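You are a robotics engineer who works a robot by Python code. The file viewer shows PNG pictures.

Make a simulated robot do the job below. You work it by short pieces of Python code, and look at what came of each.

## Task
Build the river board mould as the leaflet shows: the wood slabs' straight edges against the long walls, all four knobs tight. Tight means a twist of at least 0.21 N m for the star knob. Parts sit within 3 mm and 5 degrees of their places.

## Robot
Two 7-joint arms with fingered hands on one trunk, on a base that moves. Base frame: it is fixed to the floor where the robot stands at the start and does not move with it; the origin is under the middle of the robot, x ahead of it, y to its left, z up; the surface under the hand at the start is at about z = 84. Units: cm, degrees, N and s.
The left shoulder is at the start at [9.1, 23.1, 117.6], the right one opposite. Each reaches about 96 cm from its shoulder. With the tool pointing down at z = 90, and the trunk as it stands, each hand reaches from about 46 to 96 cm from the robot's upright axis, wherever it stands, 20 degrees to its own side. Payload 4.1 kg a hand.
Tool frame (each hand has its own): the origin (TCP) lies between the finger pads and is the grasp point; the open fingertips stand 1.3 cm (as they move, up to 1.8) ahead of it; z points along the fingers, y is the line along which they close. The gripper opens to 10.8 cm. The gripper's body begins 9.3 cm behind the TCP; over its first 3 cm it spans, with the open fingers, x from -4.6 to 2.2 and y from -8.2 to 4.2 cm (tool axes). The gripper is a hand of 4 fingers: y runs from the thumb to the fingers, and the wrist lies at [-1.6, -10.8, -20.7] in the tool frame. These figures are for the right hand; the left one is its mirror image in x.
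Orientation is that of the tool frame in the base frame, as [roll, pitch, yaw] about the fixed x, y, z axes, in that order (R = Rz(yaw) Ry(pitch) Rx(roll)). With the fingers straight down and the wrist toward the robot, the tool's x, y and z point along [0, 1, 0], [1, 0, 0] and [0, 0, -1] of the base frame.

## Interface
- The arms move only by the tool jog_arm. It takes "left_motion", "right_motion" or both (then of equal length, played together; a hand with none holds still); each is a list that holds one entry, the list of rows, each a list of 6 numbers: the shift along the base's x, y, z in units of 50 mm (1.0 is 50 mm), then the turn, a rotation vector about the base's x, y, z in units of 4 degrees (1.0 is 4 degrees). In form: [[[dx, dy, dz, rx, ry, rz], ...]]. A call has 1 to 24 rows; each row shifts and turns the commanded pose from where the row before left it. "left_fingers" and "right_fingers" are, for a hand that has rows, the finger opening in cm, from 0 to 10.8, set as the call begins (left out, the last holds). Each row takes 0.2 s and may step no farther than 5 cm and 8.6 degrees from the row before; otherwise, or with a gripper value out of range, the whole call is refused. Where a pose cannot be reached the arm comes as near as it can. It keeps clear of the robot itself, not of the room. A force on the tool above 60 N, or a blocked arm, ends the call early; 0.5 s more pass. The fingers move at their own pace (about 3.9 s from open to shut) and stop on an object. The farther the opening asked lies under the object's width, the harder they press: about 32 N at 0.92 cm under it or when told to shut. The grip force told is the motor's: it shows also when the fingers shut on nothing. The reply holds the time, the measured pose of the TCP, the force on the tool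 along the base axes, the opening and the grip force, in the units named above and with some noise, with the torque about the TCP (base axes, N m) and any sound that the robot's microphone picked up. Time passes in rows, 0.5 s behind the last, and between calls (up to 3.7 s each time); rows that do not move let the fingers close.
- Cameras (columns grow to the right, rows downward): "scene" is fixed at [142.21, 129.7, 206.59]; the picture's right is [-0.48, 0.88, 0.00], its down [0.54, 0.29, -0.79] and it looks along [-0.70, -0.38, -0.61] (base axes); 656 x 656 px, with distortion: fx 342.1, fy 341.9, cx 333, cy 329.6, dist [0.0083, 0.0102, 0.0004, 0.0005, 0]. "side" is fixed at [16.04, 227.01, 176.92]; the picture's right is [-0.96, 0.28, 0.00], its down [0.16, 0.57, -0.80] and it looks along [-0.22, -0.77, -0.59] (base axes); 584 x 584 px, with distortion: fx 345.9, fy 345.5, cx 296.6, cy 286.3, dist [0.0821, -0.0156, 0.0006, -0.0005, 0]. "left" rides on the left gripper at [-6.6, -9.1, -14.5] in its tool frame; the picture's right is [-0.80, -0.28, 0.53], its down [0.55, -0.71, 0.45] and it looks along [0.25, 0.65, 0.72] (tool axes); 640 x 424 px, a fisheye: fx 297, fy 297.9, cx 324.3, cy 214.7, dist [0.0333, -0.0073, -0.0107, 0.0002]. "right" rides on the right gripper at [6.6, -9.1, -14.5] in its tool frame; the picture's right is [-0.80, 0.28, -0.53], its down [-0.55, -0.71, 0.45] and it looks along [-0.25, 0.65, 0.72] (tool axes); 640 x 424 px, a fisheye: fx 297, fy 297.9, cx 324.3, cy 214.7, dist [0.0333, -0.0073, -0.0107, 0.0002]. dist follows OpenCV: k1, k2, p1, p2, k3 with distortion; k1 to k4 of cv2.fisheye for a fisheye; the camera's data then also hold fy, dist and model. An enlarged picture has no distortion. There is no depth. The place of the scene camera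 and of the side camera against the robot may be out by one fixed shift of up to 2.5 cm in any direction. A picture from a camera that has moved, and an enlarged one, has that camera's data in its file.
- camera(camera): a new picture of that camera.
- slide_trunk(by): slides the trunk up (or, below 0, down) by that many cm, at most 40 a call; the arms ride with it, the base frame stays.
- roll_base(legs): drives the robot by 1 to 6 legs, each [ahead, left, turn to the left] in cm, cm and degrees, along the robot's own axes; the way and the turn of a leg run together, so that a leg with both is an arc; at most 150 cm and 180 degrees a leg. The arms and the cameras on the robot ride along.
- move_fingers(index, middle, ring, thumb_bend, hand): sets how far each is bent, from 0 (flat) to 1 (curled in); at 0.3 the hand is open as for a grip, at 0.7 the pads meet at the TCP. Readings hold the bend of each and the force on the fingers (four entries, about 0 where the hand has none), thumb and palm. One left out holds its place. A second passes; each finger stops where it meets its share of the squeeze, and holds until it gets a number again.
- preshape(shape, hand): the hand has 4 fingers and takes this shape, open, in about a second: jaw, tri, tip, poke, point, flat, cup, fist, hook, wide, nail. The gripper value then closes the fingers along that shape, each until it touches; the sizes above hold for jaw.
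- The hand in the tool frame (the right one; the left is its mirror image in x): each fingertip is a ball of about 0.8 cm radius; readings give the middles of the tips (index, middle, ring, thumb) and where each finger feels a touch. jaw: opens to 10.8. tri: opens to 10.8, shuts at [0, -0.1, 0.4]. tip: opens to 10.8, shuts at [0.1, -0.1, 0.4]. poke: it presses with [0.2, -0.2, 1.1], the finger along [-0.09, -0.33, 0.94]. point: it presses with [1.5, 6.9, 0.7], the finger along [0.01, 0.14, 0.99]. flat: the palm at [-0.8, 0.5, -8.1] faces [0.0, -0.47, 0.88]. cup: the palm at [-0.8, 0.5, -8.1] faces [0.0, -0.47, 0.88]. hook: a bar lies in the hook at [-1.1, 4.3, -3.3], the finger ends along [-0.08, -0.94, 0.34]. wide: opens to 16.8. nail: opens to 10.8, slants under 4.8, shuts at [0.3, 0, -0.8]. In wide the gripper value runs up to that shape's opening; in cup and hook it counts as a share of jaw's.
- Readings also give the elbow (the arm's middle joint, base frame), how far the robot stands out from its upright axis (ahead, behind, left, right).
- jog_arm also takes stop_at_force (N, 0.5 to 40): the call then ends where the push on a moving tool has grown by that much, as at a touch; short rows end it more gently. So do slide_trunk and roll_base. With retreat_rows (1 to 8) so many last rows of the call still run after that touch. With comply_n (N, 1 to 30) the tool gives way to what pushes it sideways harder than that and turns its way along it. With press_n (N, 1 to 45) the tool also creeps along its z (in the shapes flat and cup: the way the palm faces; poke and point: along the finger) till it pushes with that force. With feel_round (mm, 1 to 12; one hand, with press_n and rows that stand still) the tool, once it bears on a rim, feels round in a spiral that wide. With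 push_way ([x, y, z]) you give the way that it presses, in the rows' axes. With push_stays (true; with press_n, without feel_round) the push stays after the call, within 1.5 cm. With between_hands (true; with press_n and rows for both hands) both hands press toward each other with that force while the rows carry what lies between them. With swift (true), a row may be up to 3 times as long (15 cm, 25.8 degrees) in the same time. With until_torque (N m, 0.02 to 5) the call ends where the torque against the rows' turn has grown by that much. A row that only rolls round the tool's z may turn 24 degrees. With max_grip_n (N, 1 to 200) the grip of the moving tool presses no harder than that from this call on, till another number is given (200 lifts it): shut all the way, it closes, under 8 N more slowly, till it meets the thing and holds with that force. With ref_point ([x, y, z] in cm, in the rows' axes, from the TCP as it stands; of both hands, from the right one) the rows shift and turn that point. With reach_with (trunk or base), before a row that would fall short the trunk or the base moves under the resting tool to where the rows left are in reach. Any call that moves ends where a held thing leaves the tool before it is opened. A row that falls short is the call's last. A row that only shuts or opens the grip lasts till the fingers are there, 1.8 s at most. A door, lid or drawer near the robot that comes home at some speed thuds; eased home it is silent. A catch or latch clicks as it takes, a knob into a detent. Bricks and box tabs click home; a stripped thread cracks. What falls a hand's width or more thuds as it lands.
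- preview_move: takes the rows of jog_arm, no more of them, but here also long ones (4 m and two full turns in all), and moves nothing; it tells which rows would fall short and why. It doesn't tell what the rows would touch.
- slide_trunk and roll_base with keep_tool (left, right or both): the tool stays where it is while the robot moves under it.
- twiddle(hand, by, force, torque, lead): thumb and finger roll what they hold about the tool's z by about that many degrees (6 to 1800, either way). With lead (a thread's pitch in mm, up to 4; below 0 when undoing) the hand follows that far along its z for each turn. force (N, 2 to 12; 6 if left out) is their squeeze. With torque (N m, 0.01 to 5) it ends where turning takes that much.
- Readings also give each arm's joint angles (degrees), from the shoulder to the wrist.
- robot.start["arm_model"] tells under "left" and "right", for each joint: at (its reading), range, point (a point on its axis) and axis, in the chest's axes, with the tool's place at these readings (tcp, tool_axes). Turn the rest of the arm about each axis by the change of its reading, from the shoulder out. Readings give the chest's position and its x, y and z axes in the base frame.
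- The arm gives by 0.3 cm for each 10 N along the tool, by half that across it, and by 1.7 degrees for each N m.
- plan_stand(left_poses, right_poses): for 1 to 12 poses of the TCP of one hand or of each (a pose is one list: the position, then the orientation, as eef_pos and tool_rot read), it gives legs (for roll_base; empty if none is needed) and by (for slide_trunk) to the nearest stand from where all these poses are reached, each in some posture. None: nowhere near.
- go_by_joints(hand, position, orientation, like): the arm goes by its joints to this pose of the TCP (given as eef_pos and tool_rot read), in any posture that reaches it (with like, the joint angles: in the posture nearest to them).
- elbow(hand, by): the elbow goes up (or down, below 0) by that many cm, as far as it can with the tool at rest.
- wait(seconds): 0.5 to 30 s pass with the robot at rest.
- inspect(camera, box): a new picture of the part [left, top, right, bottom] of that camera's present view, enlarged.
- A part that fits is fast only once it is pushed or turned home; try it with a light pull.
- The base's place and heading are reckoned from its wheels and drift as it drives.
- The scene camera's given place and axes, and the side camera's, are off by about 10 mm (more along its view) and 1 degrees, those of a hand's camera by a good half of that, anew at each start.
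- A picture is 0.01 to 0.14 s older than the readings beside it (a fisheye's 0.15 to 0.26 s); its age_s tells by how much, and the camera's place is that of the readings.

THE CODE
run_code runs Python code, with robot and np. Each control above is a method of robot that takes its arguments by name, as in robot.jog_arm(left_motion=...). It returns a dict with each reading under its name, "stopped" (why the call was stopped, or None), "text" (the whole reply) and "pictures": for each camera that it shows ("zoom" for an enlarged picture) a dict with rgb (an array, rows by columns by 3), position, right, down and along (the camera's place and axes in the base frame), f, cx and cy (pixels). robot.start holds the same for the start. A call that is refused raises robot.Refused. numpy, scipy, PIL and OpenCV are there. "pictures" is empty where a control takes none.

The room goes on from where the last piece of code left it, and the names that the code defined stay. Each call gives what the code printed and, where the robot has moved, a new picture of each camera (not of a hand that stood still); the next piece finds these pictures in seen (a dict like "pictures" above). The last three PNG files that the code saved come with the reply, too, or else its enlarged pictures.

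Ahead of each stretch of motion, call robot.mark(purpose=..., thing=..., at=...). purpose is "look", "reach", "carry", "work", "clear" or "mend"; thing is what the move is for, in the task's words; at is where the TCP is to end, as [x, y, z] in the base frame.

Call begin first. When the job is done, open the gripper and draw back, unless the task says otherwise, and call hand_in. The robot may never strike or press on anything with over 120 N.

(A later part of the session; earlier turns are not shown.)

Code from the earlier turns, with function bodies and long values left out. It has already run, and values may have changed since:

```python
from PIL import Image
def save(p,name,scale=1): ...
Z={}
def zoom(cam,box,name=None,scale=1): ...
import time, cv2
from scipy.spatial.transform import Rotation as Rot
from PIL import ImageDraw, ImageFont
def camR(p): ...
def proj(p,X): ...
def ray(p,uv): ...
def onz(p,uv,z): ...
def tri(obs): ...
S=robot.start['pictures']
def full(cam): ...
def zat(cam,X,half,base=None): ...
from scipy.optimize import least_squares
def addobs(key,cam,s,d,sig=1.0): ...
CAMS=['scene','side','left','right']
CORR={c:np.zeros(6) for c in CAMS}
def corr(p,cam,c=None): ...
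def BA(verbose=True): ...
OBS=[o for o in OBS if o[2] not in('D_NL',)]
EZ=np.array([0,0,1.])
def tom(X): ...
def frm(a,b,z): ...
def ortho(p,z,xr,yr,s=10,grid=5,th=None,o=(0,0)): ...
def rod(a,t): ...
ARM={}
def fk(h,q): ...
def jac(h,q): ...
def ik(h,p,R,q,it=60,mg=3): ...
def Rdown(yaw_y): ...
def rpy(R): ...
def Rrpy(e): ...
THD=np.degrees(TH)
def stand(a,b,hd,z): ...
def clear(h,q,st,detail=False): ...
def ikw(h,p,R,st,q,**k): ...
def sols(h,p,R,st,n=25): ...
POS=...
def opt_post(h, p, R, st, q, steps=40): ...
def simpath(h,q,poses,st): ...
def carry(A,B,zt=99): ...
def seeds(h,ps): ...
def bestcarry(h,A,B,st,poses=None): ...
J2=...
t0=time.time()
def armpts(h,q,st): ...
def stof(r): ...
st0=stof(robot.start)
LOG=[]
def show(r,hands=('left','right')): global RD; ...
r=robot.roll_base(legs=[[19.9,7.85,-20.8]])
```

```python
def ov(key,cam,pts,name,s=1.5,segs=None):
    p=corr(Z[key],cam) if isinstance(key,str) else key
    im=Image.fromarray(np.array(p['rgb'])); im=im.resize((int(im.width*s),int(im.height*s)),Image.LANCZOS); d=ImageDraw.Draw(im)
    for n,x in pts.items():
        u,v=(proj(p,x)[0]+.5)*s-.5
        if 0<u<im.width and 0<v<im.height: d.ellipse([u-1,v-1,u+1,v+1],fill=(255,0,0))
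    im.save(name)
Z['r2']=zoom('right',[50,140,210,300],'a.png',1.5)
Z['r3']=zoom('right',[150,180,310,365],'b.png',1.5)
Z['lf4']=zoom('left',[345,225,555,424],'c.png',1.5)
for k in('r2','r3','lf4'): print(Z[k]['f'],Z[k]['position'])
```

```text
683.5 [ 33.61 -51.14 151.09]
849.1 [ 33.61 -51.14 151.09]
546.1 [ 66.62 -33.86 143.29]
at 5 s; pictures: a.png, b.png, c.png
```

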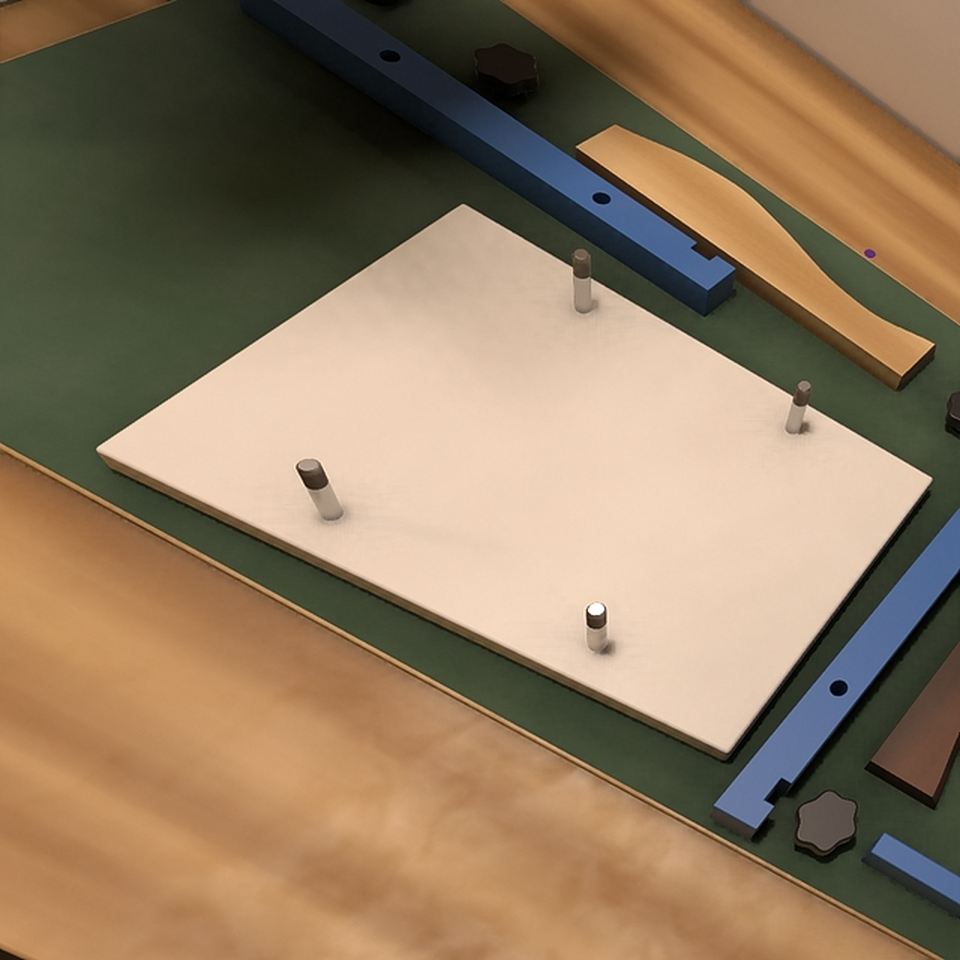

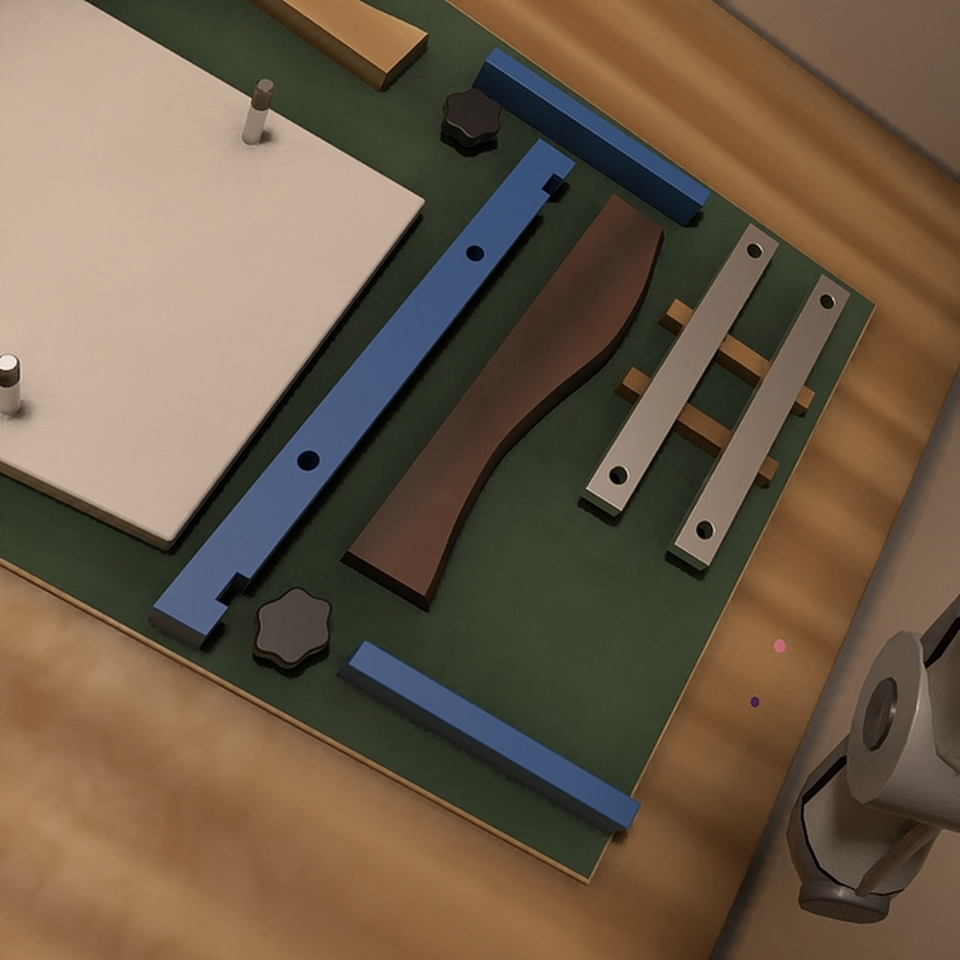

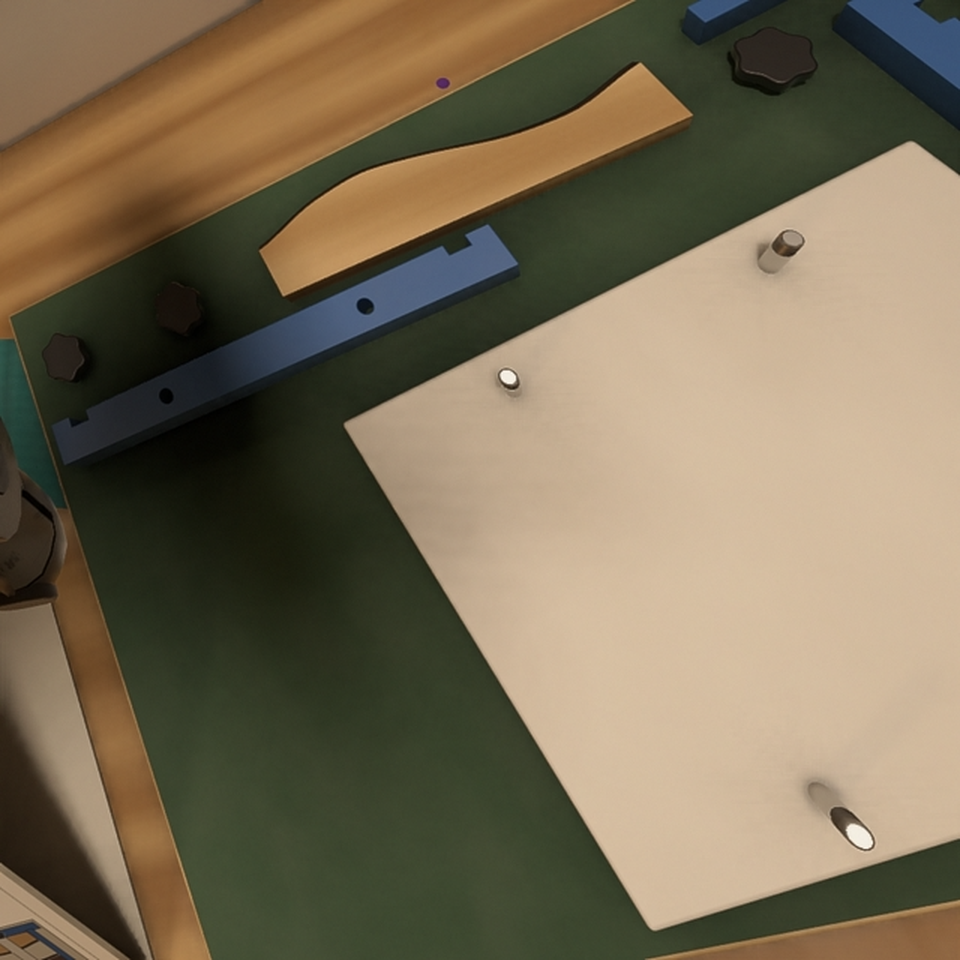

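```python
addobs('r0','right',1.5,dict(B_NL=(571,873),B_NR=(607,920)))
addobs('r1','right',1.5,dict(B_NL=(184,394),B_NR=(221,441),D_NL=(361,405),D_NR=(420,481),K4=(294,464)))
addobs('s1','scene',1.5,dict(SF_FL=(251,680),SF_NL=(292,667),SF_FR=(167,482),SF_NR=(205,470),D_FR=(295,483)))
addobs('r2','right',1.5,dict(NLt=(308,466),NLb=(330,511),NRt=(596,609),NRb=(597,643),FLt=(581,256),FLb=(583,306),FRt=(804,386),FRb=(794,427),pNL=(96,450),pFL=(463,204),pFR=(932,480),pNR=(727,754),AhL=(390,56),AhR=(601,198),A_NR=(708,291),A_FR=(735,268),A_NRb=(706,315),BhN=(838,688),B_NL=(714,808),B_NR=(755,829),L_NL=(576,147),L_FL=(614,125),L_NR=(902,376),L_FR=(935,345),K2=(504,64),K4=(827,821),D_NL=(869,762),D_NR=(935,795),purp2=(870,253),SN_FL=(886,833),SN_NL=(870,852)))
addobs('r3','right',1.5,dict(FRt=(265,85),FRb=(251,137),NRt=(7,362),pFR=(424,201),pNR=(171,541),BhN=(308,460),BhF=(475,253),B_NL=(153,608),B_NR=(207,636),B_FL=(541,138),B_FR=(575,161),L_NR=(386,72),L_FR=(428,34),K3=(472,113),K4=(294,626),D_NL=(347,551),D_NR=(428,596),D_FL=(615,195),D_FR=(660,226),pink=(780,646),purp=(754,702),SN_FL=(366,641),SN_NL=(347,664),SN_FR=(640,803),SN_NR=(626,829),SF_FL=(496,47),SF_NL=(486,60),SF_FR=(712,192),SF_NR=(703,206),b1F=(754,250),b1N=(619,475),b2F=(827,301),b2N=(705,530)))
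addobs('lf4','left',1.5,dict(FLt=(508,377),FRt=(792,239),FRb=(772,262),NLt=(859,836),pFL=(344,425),pFR=(913,141),pNL=(652,931),AhL=(166,396),AhR=(365,306),A_FL=(52,426),A_NL=(64,464),A_FR=(489,224),A_NR=(518,264),L_FL=(259,251),L_NL=(283,296),L_FR=(640,63),L_NR=(692,114),K1=(63,357),K2=(178,307),K3=(775,56),purp2=(442,83),SF_FL=(686,8),SF_NL=(703,23),B_FL=(847,3)))
PRE={'r0','r1','lf0','lf1','lf2','lf3'}
DRIFT=np.zeros(3); JIT={}
def pid(p): return tuple(np.round(p['position'],2))
def corr(p,cam,c=None,pre=False,dr=None,j=None):
    c=CORR[cam] if c is None else c
    if j is None: j=JIT.get(pid(p))
    if j is not None: c=c+j
    R=camR(p); R2=R@Rot.from_rotvec(np.radians(c[3:])).as_matrix(); pos=np.array(p['position'])+R@c[:3]
    if pre:
        dr=DRIFT if dr is None else dr; D=rod(EZ,np.radians(dr[2])); R2=D@R2; pos=D@pos+np.array([dr[0],dr[1],0])
    q=dict(p); q['position']=pos; q['right'],q['down'],q['along']=R2.T
    return q
FIX=[]   # (key,cam,X,uv,sig)
ZFIX={}
def BA(verbose=True):
    global DRIFT
    names=sorted({o[2] for o in OBS}); X0={}
    for n in list(names):
        oo=[o for o in OBS if o[2]==n]
        if len({pid(Z[o[0]]) for o in oo})<2: names.remove(n); continue
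        X0[n]=tri([(corr(Z[o[0]],o[1],pre=o[0] in PRE),o[3]) for o in oo])[0]
    ob=[o for o in OBS if o[2] in names]
    keys=sorted({(o[0],o[1]) for o in ob}); pids=sorted({pid(Z[k]) for k,c in keys if c in('left','right')})
    pre=[(k,c,[names.index(o[2]) for o in ob if o[0]==k],np.array([o[3] for o in ob if o[0]==k]),np.array([o[4] for o in ob if o[0]==k])[:,None]*0.6) for k,c in keys]
    n0=30+6*len(pids)
    def res(x):
        C={c:x[6*i:6*i+6] for i,c in enumerate(CAMS)}; sh=x[24:27]; dr=x[27:30]; J=dict(zip(pids,x[30:n0].reshape(-1,6))); P=x[n0:].reshape(-1,3); out=[]
        for k,c,idx,uv,sg in pre:
            q=corr(Z[k],c,C[c],k in PRE,dr,J.get(pid(Z[k]),np.zeros(6)))
            out.append(((proj(q,P[idx])-uv)/sg).ravel())
        for k,c,X,uv,sg in FIX: out.append((proj(corr(Z[k],c,C[c],j=np.zeros(6)),X)[0]-uv)/sg)
        for n,(d,v,sg) in ZFIX.items(): out.append([(np.mean([P[names.index(m)] for m in n[1:]],axis=0)@d-v)/sg])
        for c in CAMS:
            if c in('scene','side'):
                out.append((C[c][:3]-camR(S[c]).T@sh)/np.array([.7,.7,1.2])); out.append(C[c][3:]/0.7)
            else: out.append(C[c][:3]/np.array([.3,.3,.7])); out.append(C[c][3:]/0.4)
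        out.append(sh/1.3); out.append(dr/np.array([.5,.5,.5])); out.append((x[30:n0].reshape(-1,6)/np.array([.04,.04,.04,.07,.07,.07])).ravel())
        return np.concatenate(out)
    x0=np.concatenate([CORR[c] for c in CAMS]+[np.zeros(3),DRIFT,np.zeros(6*len(pids))]+[X0[n] for n in names])
    r=least_squares(res,x0,loss='soft_l1',f_scale=2,max_nfev=25)
    for i,c in enumerate(CAMS): CORR[c]=r.x[6*i:6*i+6]
    DRIFT=r.x[27:30]; JIT.update(dict(zip(pids,r.x[30:n0].reshape(-1,6))))
    P=dict(zip(names,r.x[n0:].reshape(-1,3)))
    if verbose:
        sd=np.sqrt(np.diag(np.linalg.inv(r.jac.T@r.jac)))
        print(CORR,r.x[24:27],'drift',DRIFT,r.cost); print('sd',sd[12:24],sd[27:30],sd[n0:n0+3]); print(r.x[30:n0].reshape(-1,6))
        for o in ob:
            e=proj(corr(Z[o[0]],o[1],pre=o[0] in PRE),P[o[2]])[0]-o[3]
            if np.linalg.norm(e)>1.5*o[4]: print('res',o[0],o[2],e)
        for k,c,X,uv,sg in FIX: print('fix',k,proj(corr(Z[k],c,j=np.zeros(6)),X)[0]-uv)
    return P
P=BA()
for n,v in P.items(): print(n,tom(v),end='; ')
def tipsw(r,h): return np.array(r[h+'_eef_pos'])+np.array(r[h+'_fingertips'])@Rrpy(r[h+'_tool_rot']).T
def ovtips(p,T,fn,s=1.5):
    im=Image.fromarray(np.array(p['rgb'])); im=im.resize((int(im.width*s),int(im.height*s)),Image.LANCZOS); d=ImageDraw.Draw(im)
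    for x in T:
        v=x-p['position']; v/=np.linalg.norm(v); a=np.cross(v,[0.3,0.2,1]); a/=np.linalg.norm(a); b=np.cross(v,a)
        uv=(proj(p,[x+0.8*(np.cos(t)*a+np.sin(t)*b) for t in np.linspace(0,2*np.pi,40)])+.5)*s-.5
        d.line([tuple(u) for u in uv],fill=(0,255,0))
    im.save(fn)
Z['tl']=zoom('left',[230,160,400,420]); ovtips(corr(Z['tl'],'left'),tipsw(RD,'left'),'a.png')
Z['tr']=zoom('right',[260,150,420,400]); ovtips(corr(Z['tr'],'right'),tipsw(RD,'right'),'b.png')
Z['ts']=zoom('scene',[48,200,140,295]); ovtips(corr(Z['ts'],'scene'),np.vstack([tipsw(RD,'right'),tipsw(RD,'left')]),'c.png')
```

```text
{'scene': array([ 0.82,  1.08, -1.45, -0.08,  0.22, -0.55]), 'side': array([ 0.17,  1.09, -0.25, -0.22,  0.35,  0.62]), 'left': array([-0.05, -0.01,  1.28,  0.27, -0.29,  0.26]), 'right': array([ 0.12,  0.12, -1.01, -0.1 ,  0.13, -0.54])} [ 0.35  1.03 -0.44] drift [-0.11 -0.12 -0.12] 145.15955064401348
sd [0.24 0.23 0.54 0.18 0.21 0.19 0.25 0.24 0.55 0.19 0.18 0.19] [0.13 0.17 0.07] [0.45 0.33 0.49]
[[ 0.    0.01 -0.02 -0.02 -0.04 -0.04]
 [-0.   -0.01  0.02  0.02  0.05  0.03]
 [-0.01 -0.02  0.01  0.05 -0.02 -0.01]
 [ 0.01  0.02 -0.01 -0.04  0.01  0.02]]
res r1 SN_NL [ 4.04 -3.31]
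res s2 K2 [-1.53 -1.03]
res sd1 pNL [-2.41  0.21]
res lf1 K2 [-0.96  2.03]
res lf2 FLb [-0.04 -1.82]
res lf4 FRb [-1.48  1.24]
A_FL [88.18 18.53 87.88]; A_FR [ 88.07 -10.46  87.93]; A_NL [85.77 18.55 87.9 ]; A_NLb [85.8  18.49 84.77]; A_NR [ 85.69 -10.45  87.89]; A_NRb [ 85.75 -10.45  84.88]; AhL [86.95 10.56 87.95]; AhR [86.91 -2.45 87.97]; B_FL [ 90.43 -30.59  87.91]; B_FR [ 90.38 -32.92  87.97]; B_NL [ 61.15 -30.35  88.62]; B_NR [ 61.23 -32.67  88.37]; BhF [ 82.35 -31.65  87.96]; BhN [ 69.31 -31.49  87.98]; D_FL [ 90.74 -35.68  86.92]; D_FR [ 90.59 -38.87  87.07]; D_NL [ 66.87 -35.26  87.68]; D_NR [ 67.12 -39.43  87.12]; FLb [80.76 -6.56 87.08]; FLt [80.69 -6.58 92.43]; FRb [ 81.49 -19.63  87.06]; FRt [ 81.43 -19.58  92.43]; K1 [91.9  16.43 86.97]; K2 [91.52  7.76 87.03]; K3 [ 89.77 -26.82  87.09]; K4 [ 63.4  -35.32  86.99]; L_FL [92.55  1.41 86.93]; L_FR [ 92.55 -22.19  86.88]; L_NL [89.48  1.47 86.95]; L_NR [ 88.94 -22.04  86.95]; NLb [64.74 -7.5  87.1 ]; NLt [64.69 -7.51 92.45]; NRb [ 65.49 -20.57  87.04]; NRt [ 65.45 -20.47  92.37]; SF_FL [ 93.79 -25.51  87.92]; SF_FR [ 94.05 -40.24  87.88]; SF_NL [ 92.61 -25.52  87.9 ]; SF_NR [ 92.88 -40.25  87.88]; SN_FL [ 64.07 -38.22  87.85]; SN_FR [ 63.69 -52.79  87.92]; SN_NL [ 62.87 -38.12  87.81]; SN_NR [ 62.54 -52.73  87.95]; b1F [ 92.59 -44.27  87.54]; b1N [ 76.51 -44.16  87.56]; b2F [ 92.55 -49.7   87.53]; b2N [ 76.47 -49.58  87.54]; pFL [82.19  1.95 86.8 ]; pFR [ 83.86 -27.9   86.87]; pNL [62.29  0.8  86.83]; pNR [ 63.96 -29.06  86.84]; pink [ 74.59 -57.16  84.03]; purp [ 71.38 -57.17  84.03]; purp2 [ 97.79 -13.9   84.04];
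at 5 s; pictures: a.png, b.png, c.png
```

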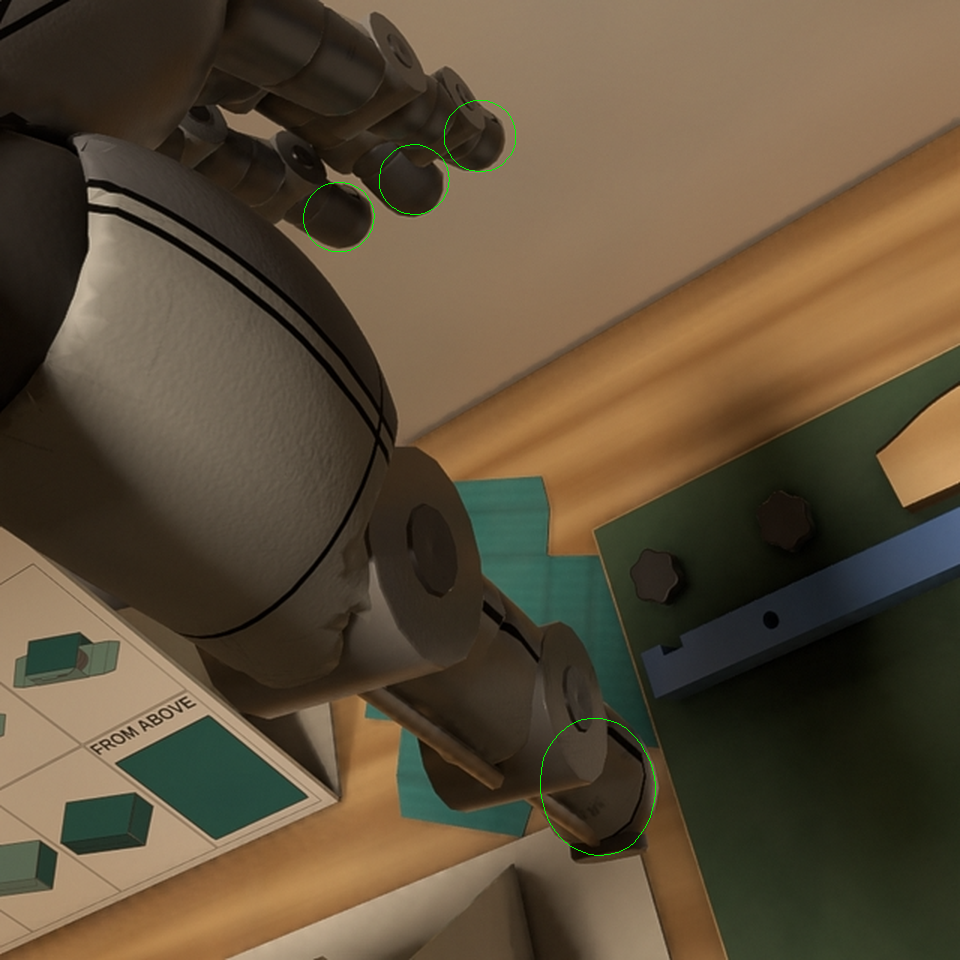

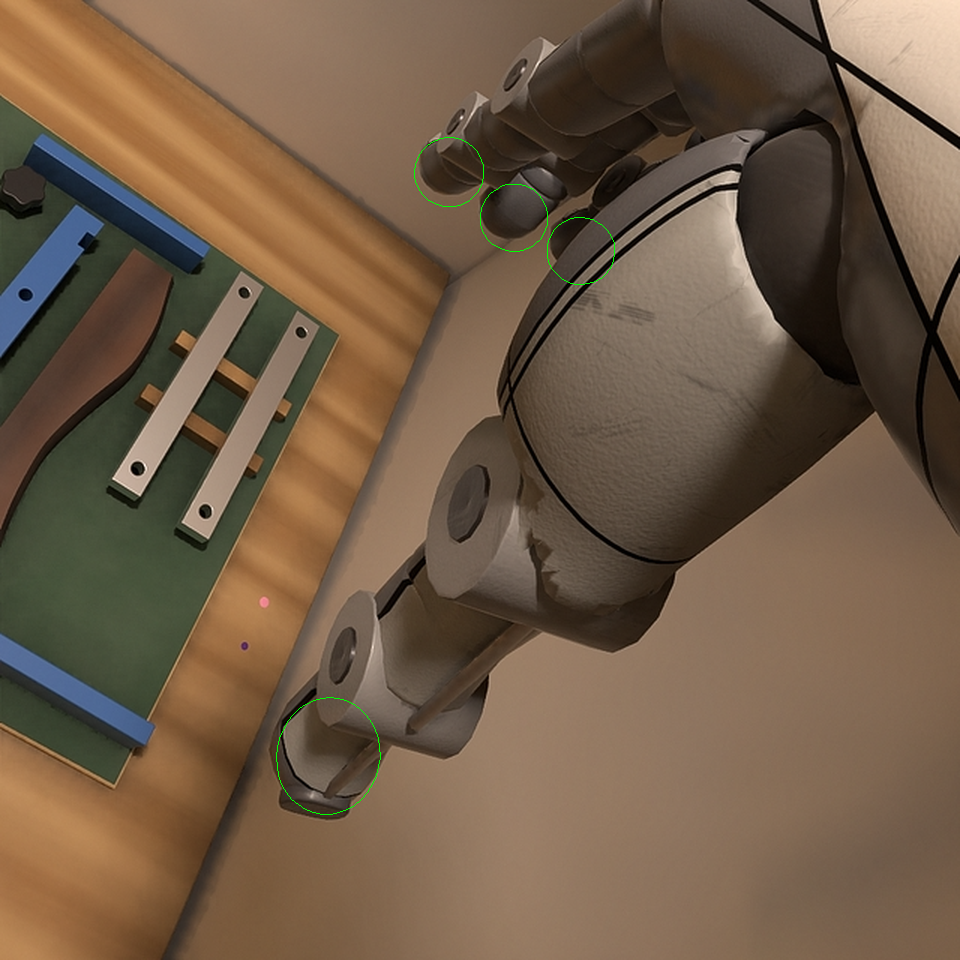

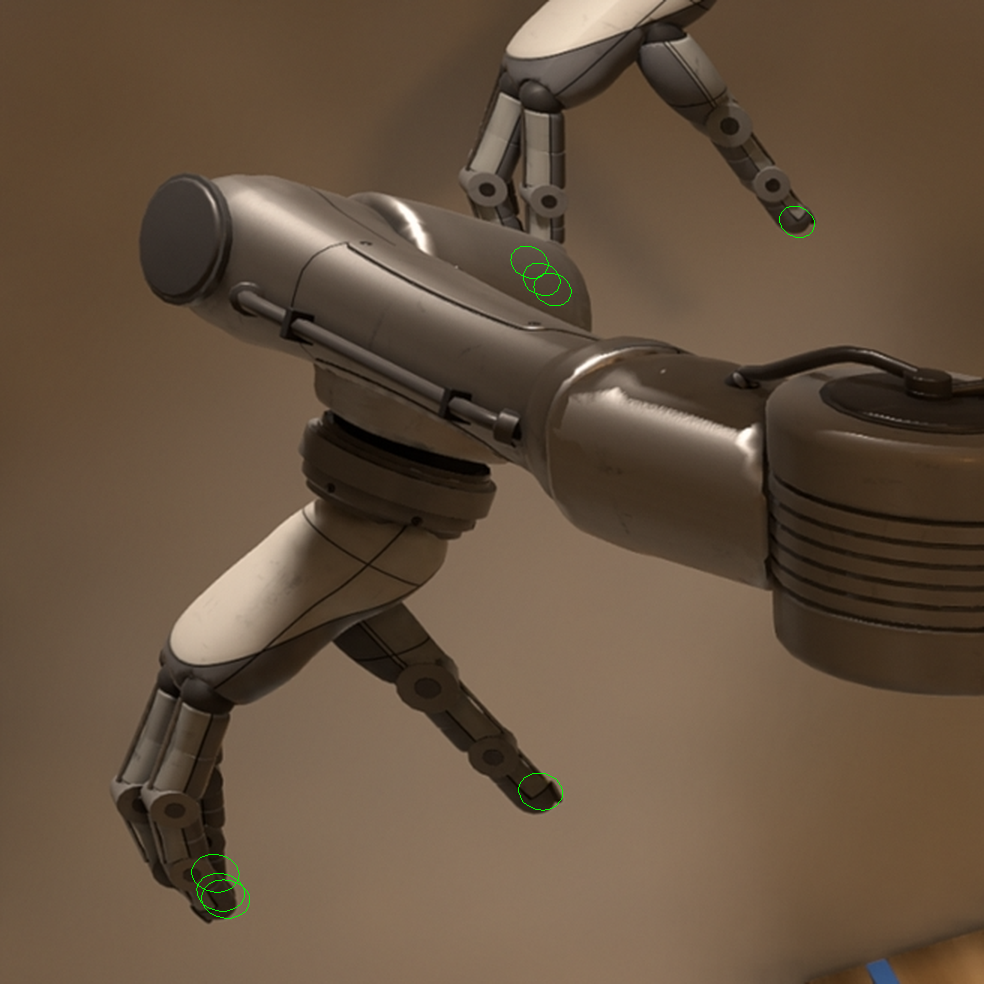

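```python
def addfix(key,cam,T,uvs,sg,s=1.5):
    for X,uv in zip(T,uvs):
        if uv is not None: FIX.append((key,cam,X,(np.array(uv,float)+.5)/s-.5,sg))
addfix('tl','left',tipsw(RD,'left'),[(474,136),(409,181),(337,216),(600,788)],3)
addfix('tr','right',tipsw(RD,'right'),[(449,166),(514,207),(582,243),(323,750)],3)
addfix('ts','scene',[tipsw(RD,'left')[3],tipsw(RD,'right')[3]],[(537,794),(795,219)],1.5)
OBS=[o for o in OBS if (o[0],o[2]) not in {('r1','SN_NL'),('r0','B_NL'),('r1','B_NL'),('r0','B_NR'),('r1','B_NR'),('r1','D_NL')}]
P=BA()
print({n:tom(P[n]) for n in ['AhL','AhR','K2','L_NL','NLt','NRt','pink']})
# commanded poses
CMD={h:(np.array(RD[h+'_eef_pos']),Rrpy(RD[h+'_tool_rot'])) for h in('left','right')}
def W(a,b,z,ps): return (frm(a,b,z),Rdown(ps+THD))
def plan(h,wps,n=None,v=22,w=30,blend=3.0,start=None,ease=(1,1)):
    """smooth path through waypoints -> list of poses, one per row"""
    pts=[start or CMD[h]]+list(wps); inc=[]; dt=0.01
    for (p0,R0),(p1,R1) in zip(pts[:-1],pts[1:]):
        rv=Rot.from_matrix(R1@R0.T).as_rotvec(); T=max(np.linalg.norm(p1-p0)/v,np.degrees(np.linalg.norm(rv))/w,0.02)
        m=int(np.ceil(T/dt)); inc+= [np.concatenate([p1-p0,rv])/m]*m
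    inc=np.array(inc); k=max(1,int(2*blend/v/dt)) if len(wps)>1 else 1
    T=len(inc)*dt
    inc=np.array([np.convolve(inc[:,i],np.ones(k)/k) for i in range(6)]).T
    p,R=pts[0]; PP=[(p,R)]
    for d in inc:
        p=p+d[:3]; R=Rot.from_rotvec(d[3:]).as_matrix()@R; PP.append((p,R))
    PP[-1]=pts[-1]
    n=n or max(3,int(np.ceil((T+0.6)/0.2)))
    sp=np.minimum(1,np.minimum((np.arange(n)+(0.8 if ease[0] else 9))/2.8,(np.arange(n)[::-1]+(0.6 if ease[1] else 9))/2.8)); s=np.cumsum(sp)/sp.sum()*(len(PP)-1)
    out=[]
    for x in s:
        i=min(int(x),len(PP)-2); f=x-i; (p0,R0),(p1,R1)=PP[i],PP[i+1]
        out.append((p0+(p1-p0)*f,Rot.from_rotvec(f*Rot.from_matrix(R1@R0.T).as_rotvec()).as_matrix()@R0))
    return out
def rows(h,poses,start=None):
    p,R=start or CMD[h]; out=[]
    for p1,R1 in poses:
        out.append(np.concatenate([(p1-p)/5,np.degrees(Rot.from_matrix(R1@R.T).as_rotvec())/4]).round(5).tolist()); p,R=p1,R1
    return out
def check(h,poses):
    rw=np.array(rows(h,poses)); q,cl,mg,em,dq=simpath(h,RD[h+'_joint angles'],poses,stof(RD))
    print('n',len(rw),'max step %.2f cm %.2f deg'%(np.linalg.norm(rw[:,:3],axis=1).max()*5,np.linalg.norm(rw[:,3:],axis=1).max()*4),'sim q',q.round(0),'clear %.1f margin %.0f err %.2f dq %.0f'%(cl,mg,em,dq),{k:round(float(v),1) for k,v in clear(h,q,stof(RD),True).items()})
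    k=int(np.ceil(len(poses)/24)); pp=poses[::-1][::k][::-1]
    print(robot.preview_move(**{h+'_motion':[rows(h,pp)]})['text'])
def go(h,poses,fingers=None,quiet=False,**kw):
    k=int(np.ceil(len(poses)/24)); m=int(np.ceil(len(poses)/k))
    for i in range(0,len(poses),m):
        ch=poses[i:i+m]; a={h+'_motion':[rows(h,ch)]}
        if fingers is not None and i==0: a[h+'_fingers']=fingers
        r=robot.jog_arm(**a,**kw); CMD[h]=ch[-1]
        if r['stopped'] or 'press_n' in kw or 'comply_n' in kw:
            CMD[h]=(np.array(r[h+'_eef_pos']),Rrpy(r[h+'_tool_rot']))
        if r['stopped']: break
    show(r,(h,)); print('    cmd',tom(CMD[h][0]))
    return r
def hold(h,n): return [CMD[h]]*n
pl=plan('left',[W(86.9,3.5,92.5,0)]); check('left',pl)
check('left',pl+plan('left',[W(86.9,3.5,87.5,0),W(86.9,3.5,96,0),W(65,-14,96,3.3),W(65,-14,89.5,3.3)],start=pl[-1]))
```

```text
{'scene': array([ 0.95,  0.65, -1.29, -0.19,  0.19, -0.6 ]), 'side': array([ 0.4 ,  0.73, -0.23, -0.32,  0.31,  0.62]), 'left': array([ 0.02, -0.02,  1.32,  0.22, -0.3 ,  0.28]), 'right': array([ 0.19,  0.28, -0.91, -0.05,  0.05, -0.52])} [ 0.08  0.96 -0.19] drift [-0.16 -0.04 -0.14] 124.36294053498048
sd [0.07 0.06 0.08 0.13 0.15 0.12 0.07 0.08 0.1  0.14 0.13 0.1 ] [0.09 0.1  0.07] [0.12 0.15 0.14]
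[[-0.    0.   -0.03  0.   -0.03 -0.04]
 [ 0.   -0.01  0.02  0.01  0.03  0.02]
 [-0.   -0.02  0.    0.06 -0.03 -0.02]
 [ 0.02  0.02 -0.   -0.05  0.02  0.02]]
res r1 B_FR [-0.03 -1.57]
res s2 K2 [-1.49 -1.04]
res sd1 pNL [-2.39  0.26]
res lf1 K2 [-0.98  1.91]
res lf2 FLb [-0.04 -1.77]
res lf4 FRb [-1.54  1.22]
fix tl [2.52 0.45]
fix tl [ 1.87 -0.59]
fix tl [-0.33  1.1 ]
fix tl [-4.22 -0.46]
fix tr [-0.41 -0.15]
fix tr [-0.32  3.09]
fix tr [-0.84  1.37]
fix tr [ 1.78 -1.63]
fix ts [ 0.57 -1.52]
fix ts [-0.06  0.62]
{'AhL': array([86.88, 10.54, 87.89]), 'AhR': array([86.85, -2.47, 87.89]), 'K2': array([91.46,  7.75, 86.97]), 'L_NL': array([89.42,  1.46, 86.88]), 'NLt': array([64.64, -7.55, 92.35]), 'NRt': array([ 65.41, -20.51,  92.25]), 'pink': array([ 74.58, -57.22,  83.83])}
n 12 max step 3.80 cm 0.21 deg sim q [  79.   11.  -88.   58. -132.   58. -102.] clear 8.0 margin 32 err 0.02 dq 4 {'right': 53.9, 'back': 16.1, 'leaf': 8.0, 'head': 18.2, 'chest': 9.0, 'table': 14.2}
every row is in reach
left fingertips at the last pose, as now bent (base frame): [[86.7, -33.3, 92.2], [87.5, -31.6, 92.2], [88.2, -29.9, 92.6], [76.1, -27.1, 92.3]]
n 26 max step 4.63 cm 0.54 deg sim q [  80.  -14.  -91.   63. -138.   79.  -75.] clear 4.2 margin 9 err 0.02 dq 6 {'right': 35.9, 'back': 38.1, 'leaf': 18.0, 'head': 15.2, 'chest': 4.2, 'table': 11.2}
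every row is in reach
left fingertips at the last pose, as now bent (base frame): [[59.9, -40.6, 89.1], [60.6, -38.9, 89.1], [61.2, -37.2, 89.5], [48.9, -35.1, 89.3]]
at 5 s; pictures: scene, side
```

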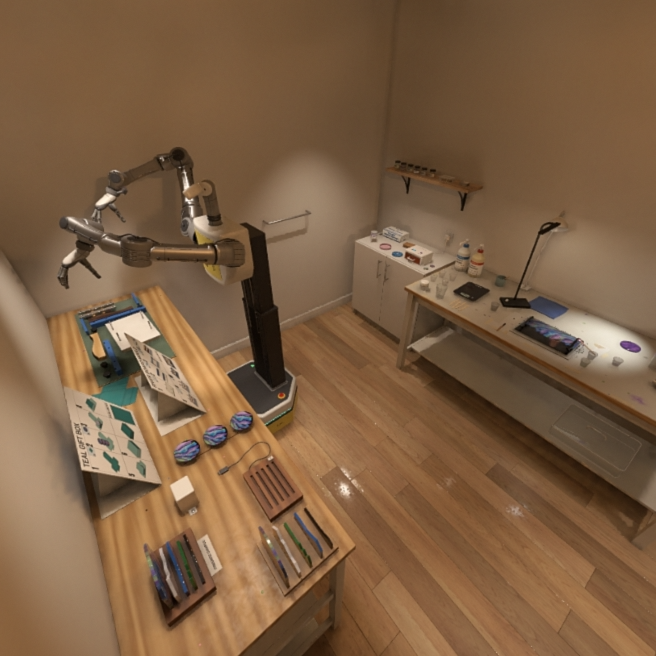

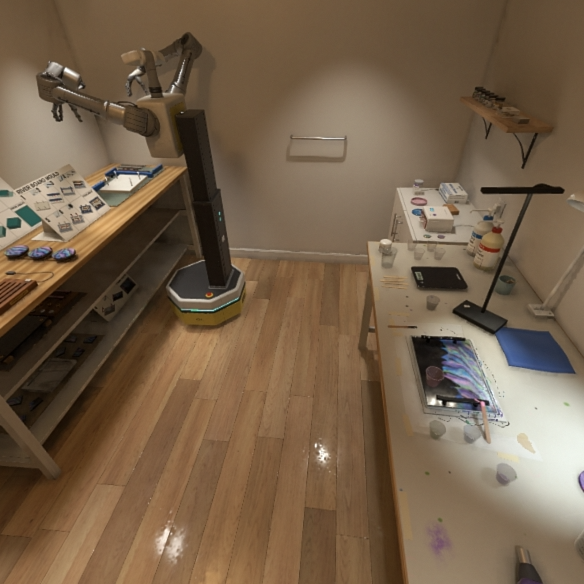

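```python
robot.mark(purpose='reach',thing='first long wall',at=frm(86.9,3.5,87.4).round(1).tolist())
r=go('left',plan('left',[W(86.8,3.4,91.0,0)],n=14),fingers=3.3)
Z['lf5']=zoom('left',[290,150,450,350],'a.png',1.5)
Z['lf6']=zoom('left',[400,90,600,290],'b.png',1.5)
Z['s3']=zat('scene',frm(87,3,89),25); ovtips(corr(Z['s3'],'scene'),tipsw(RD,'left'),'c.png')
```

```text
t 9.4 stopped None
  * left joints allow a turn about the tool's z of : [40.0, -50.0]
  left mat [86.31  3.42 91.28] psi 0.00 zdir [ 0.1 -0.3] F [-0.9 -0.7  0.6] T [ 0.02 -0.01  0.  ] open 3.35 grip 0.1 [0.0, 0.0, 0.0, 0.1, 0.1, 0.1]
    tips [[-0.92, 2.46, 0.36], [1.08, 2.32, 0.41], [2.7, 2.51, 0.03], [0.13, -2.52, 0.25]] q [78.5, 11.2, -89.4, 59.1, -132.5, 57.1, -100.0] {'right': 54.1, 'back': 16.9, 'leaf': 7.5, 'head': 18.4, 'chest': 9.0, 'table': 13.1}
    cmd [86.8  3.4 91. ]
at 9 s; pictures: scene, left, side, a.png, b.png, c.png
```

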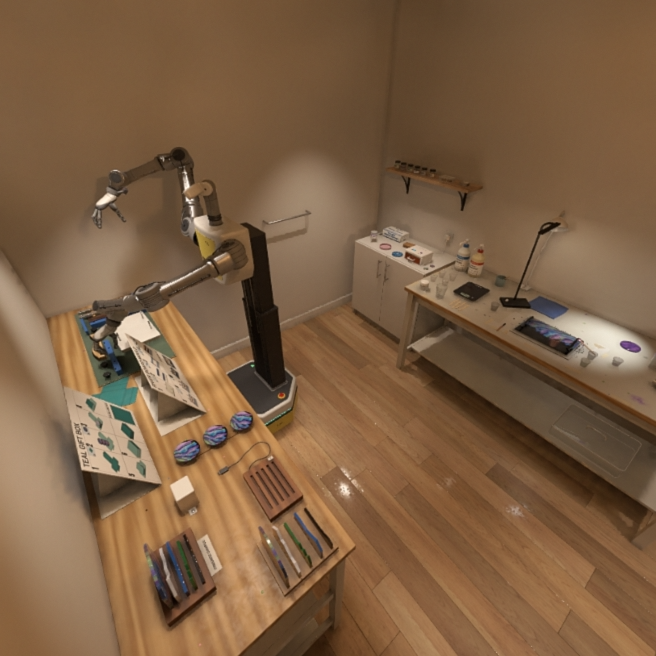

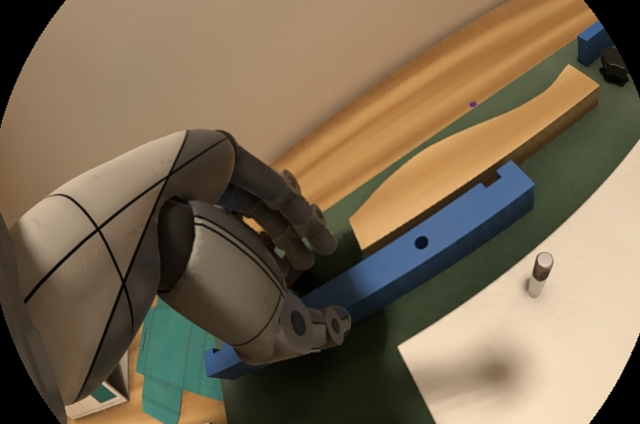

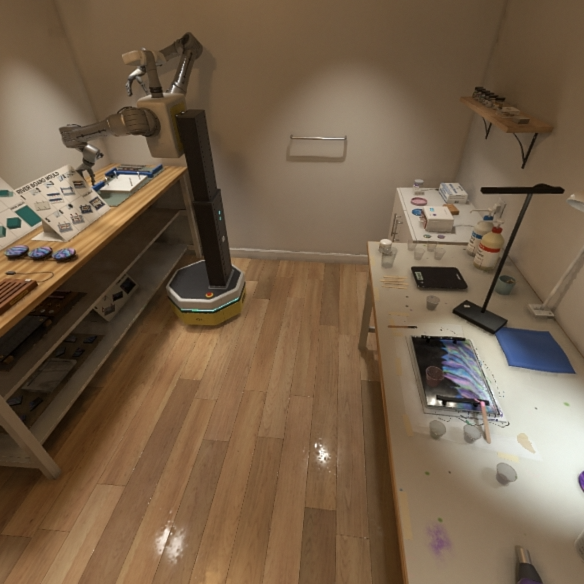

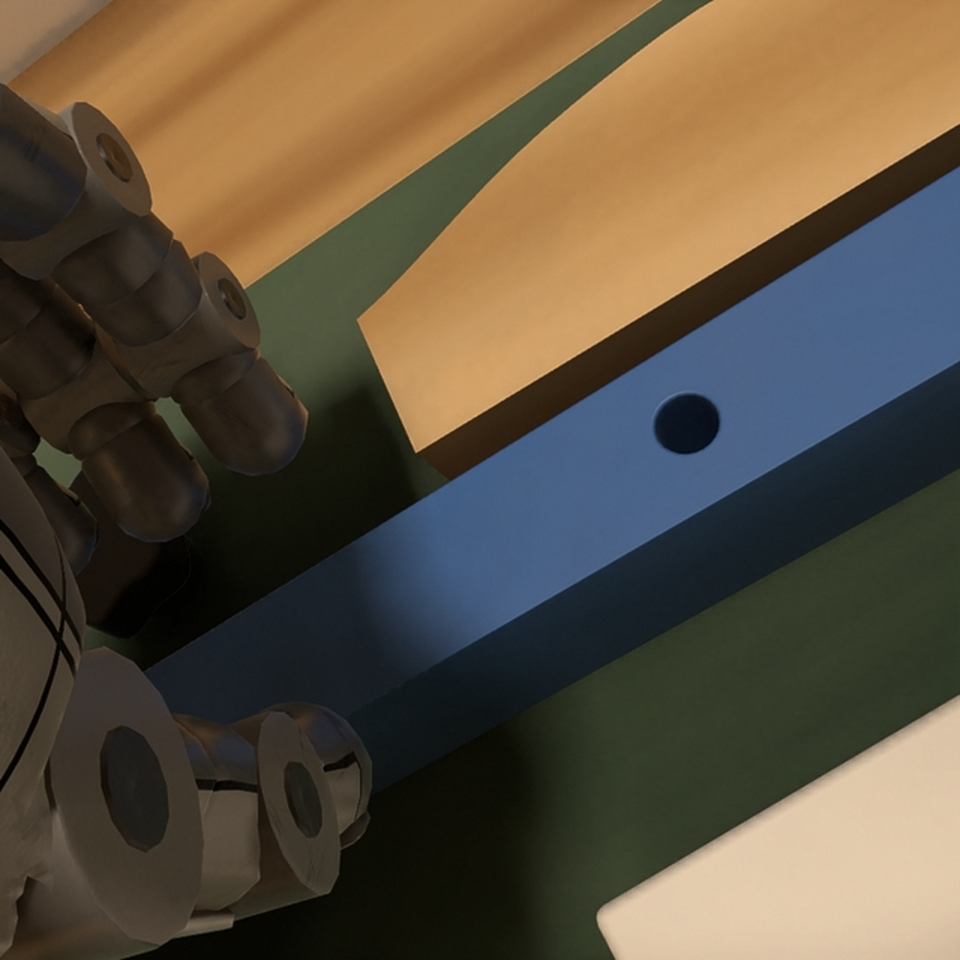

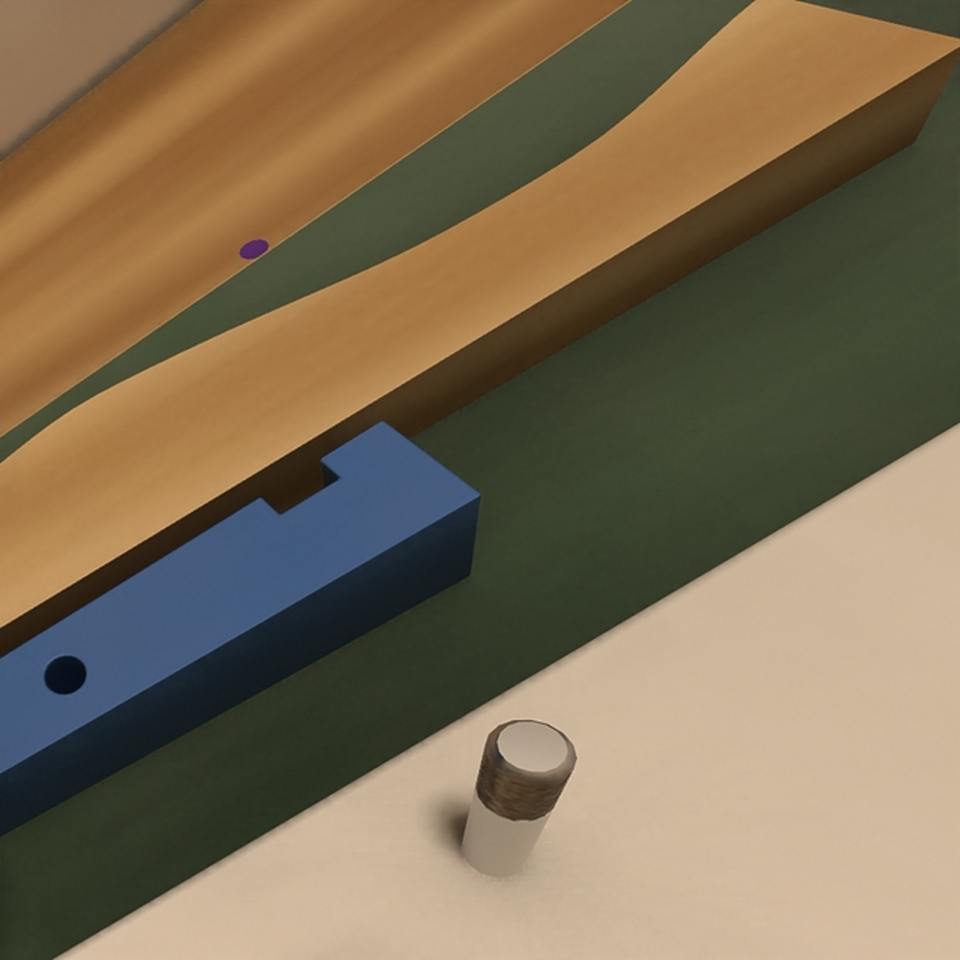

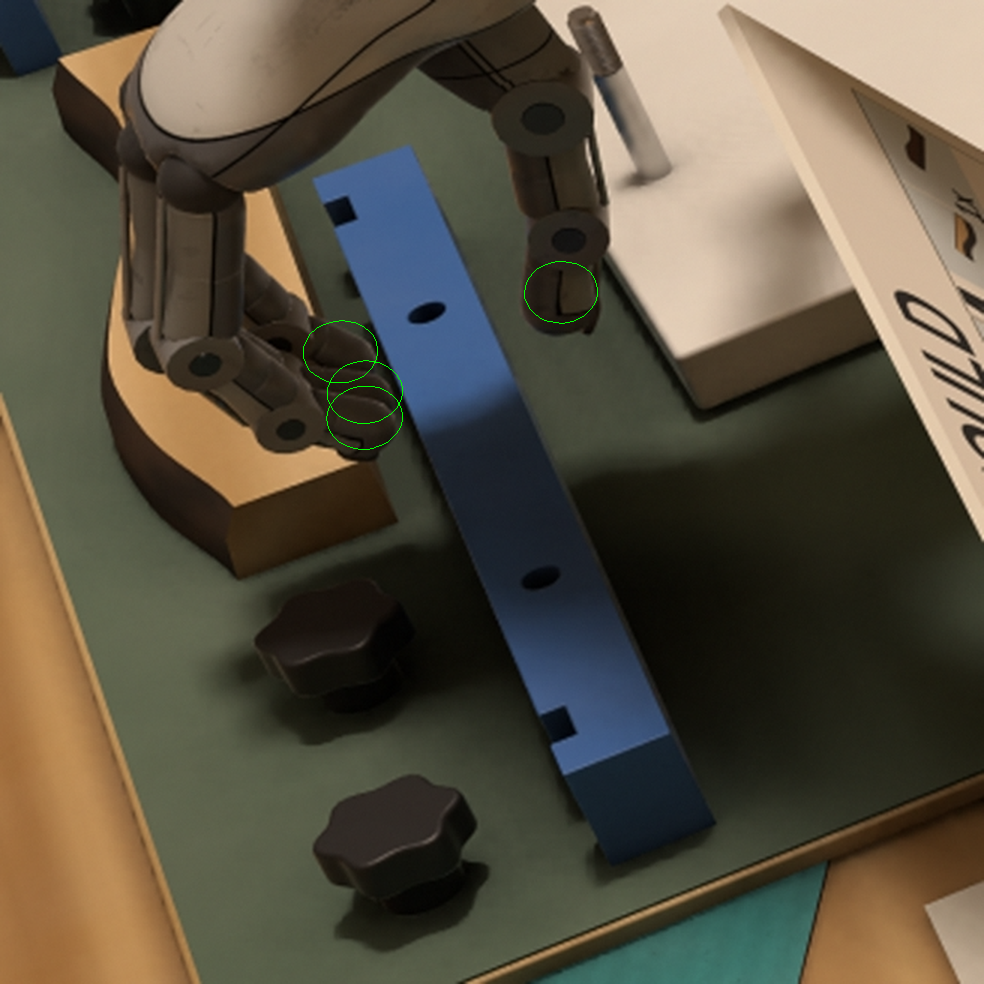

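```python
addobs('lf5','left',1.5,dict(L_FL=(357,320),L_NL=(416,453),AhR=(686,423),pFL=(596,912)),1.5)
addobs('lf6','left',1.5,dict(AhR=(65,675),A_FR=(383,421),A_NR=(481,495),A_NRb=(470,574),FLt=(533,746),purp2=(254,249)),1.2)
addfix('lf5','left',tipsw(RD,'left'),[(255,424),(158,491),None,None],4)
P=BA()
print({n:tom(P[n]) for n in ['AhL','AhR','K2','L_NL','NLt','NRt','FLt','FRt','FLb','pink','A_NRb']})
p=corr(Z['lf6'],'left'); zt=P['AhR'][2]
def px(uv,s=1.5): return (np.array(uv,float)+.5)/s-.5
print('notch',[tom(onz(p,px(uv),zt)) for uv in [(261,498),(278,514),(338,479),(321,461),(383,421),(481,495)]])
p5=corr(Z['lf5'],'left'); print('hole d',np.linalg.norm(onz(p5,px((654,428)),zt)-onz(p5,px((720,419)),zt)))
zs=P['FLt'][2]; print('stud top d',np.linalg.norm(onz(p,px((498,742)),zs)-onz(p,px((568,750)),zs)),np.linalg.norm(onz(p,px((485,742)),zs-.1)-onz(p,px((577,757)),zs-.1)))
print(Z['lf5']['position'],Z['lf6']['position'],seen['left']['position'],np.array(RD['left_eef_pos'])+Rrpy(RD['left_tool_rot'])@[-6.6,-9.1,-14.5])
for L in [robot.start]+LOG:
    c,Rc=stof(L); p_,R_,_,_=fk('left',L['left_joint angles']); print(tom(c+Rc@p_-L['left_eef_pos']),tom(c),np.degrees(tom(Rc[:,2])[:2]))
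```

```text
{'scene': array([ 0.79,  0.39, -1.27, -0.21,  0.24, -0.68]), 'side': array([ 0.4 ,  0.3 , -0.27, -0.41,  0.3 ,  0.6 ]), 'left': array([ 0.04, -0.06,  1.27,  0.17, -0.41,  0.35]), 'right': array([ 0.23,  0.29, -0.9 , -0.01, -0.05, -0.46])} [0.02 0.75 0.06] drift [-0.18  0.03 -0.13] 132.7366718166553
sd [0.05 0.04 0.07 0.09 0.1  0.1  0.06 0.07 0.09 0.12 0.1  0.1 ] [0.07 0.09 0.07] [0.08 0.07 0.1 ]
[[ 0.01  0.   -0.03  0.02 -0.01 -0.03]
 [-0.01 -0.01  0.02 -0.    0.    0.02]
 [-0.03 -0.03 -0.02  0.09 -0.03 -0.03]
 [ 0.01  0.04 -0.01 -0.09  0.02  0.04]
 [ 0.03 -0.01  0.02  0.01 -0.01 -0.02]]
res r1 B_FR [-0.03 -1.55]
res s2 K2 [-1.51 -1.06]
res sd1 pNL [-2.36  0.23]
res lf1 K2 [-1.04  1.93]
res lf2 FLb [-0.02 -1.9 ]
res lf4 FRb [-1.49  1.21]
fix tl [3.11 1.2 ]
fix tl [2.64 0.11]
fix tl [0.62 1.8 ]
fix tl [-3.7 -0.9]
fix tr [-0.28 -0.08]
fix tr [-0.1   3.15]
fix tr [-0.53  1.4 ]
fix tr [ 1.7  -1.22]
fix ts [ 0.33 -1.16]
fix ts [-0.03  0.25]
fix lf5 [ 0.62 -5.68]
fix lf5 [-4.05  4.11]
{'AhL': array([86.8 , 10.66, 87.99]), 'AhR': array([86.77, -2.35, 87.96]), 'K2': array([91.38,  7.87, 87.06]), 'L_NL': array([89.34,  1.59, 86.96]), 'NLt': array([64.58, -7.44, 92.42]), 'NRt': array([ 65.36, -20.4 ,  92.29]), 'FLt': array([80.58, -6.5 , 92.41]), 'FRt': array([ 81.33, -19.49,  92.36]), 'FLb': array([80.64, -6.46, 87.06]), 'pink': array([ 74.53, -57.04,  83.84]), 'A_NRb': array([ 85.58, -10.32,  84.87])}
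notch [array([87.91, -7.69, 87.96]), array([87.38, -7.69, 87.96]), array([87.35, -8.95, 87.96]), array([87.9 , -9.  , 87.96]), array([ 87.93, -10.33,  87.96]), array([ 85.54, -10.31,  87.96])]
hole d 0.906763464080301
stud top d 0.6060530142699083 0.8057436882731507
[ 69.95 -32.7  105.65] [ 69.95 -32.7  105.65] [ 69.95 -32.7  105.65] [ 70.   -32.65 105.8 ]
[-0.49  0.18  0.38] [  0.35  -0.03 114.99] [ 0.21 -0.05]
[-0.33  0.06  0.09] [  0.52  -0.16 134.9 ] [ 0.23 -0.05]
[-0.34  0.3   0.19] [ 17.96  11.7  134.97] [ 0.23 -0.11]
[-0.2   0.15  0.16] [ 17.84  11.66 134.92] [ 0.19 -0.12]
at 9 s; pictures: none, as the robot has not moved
```

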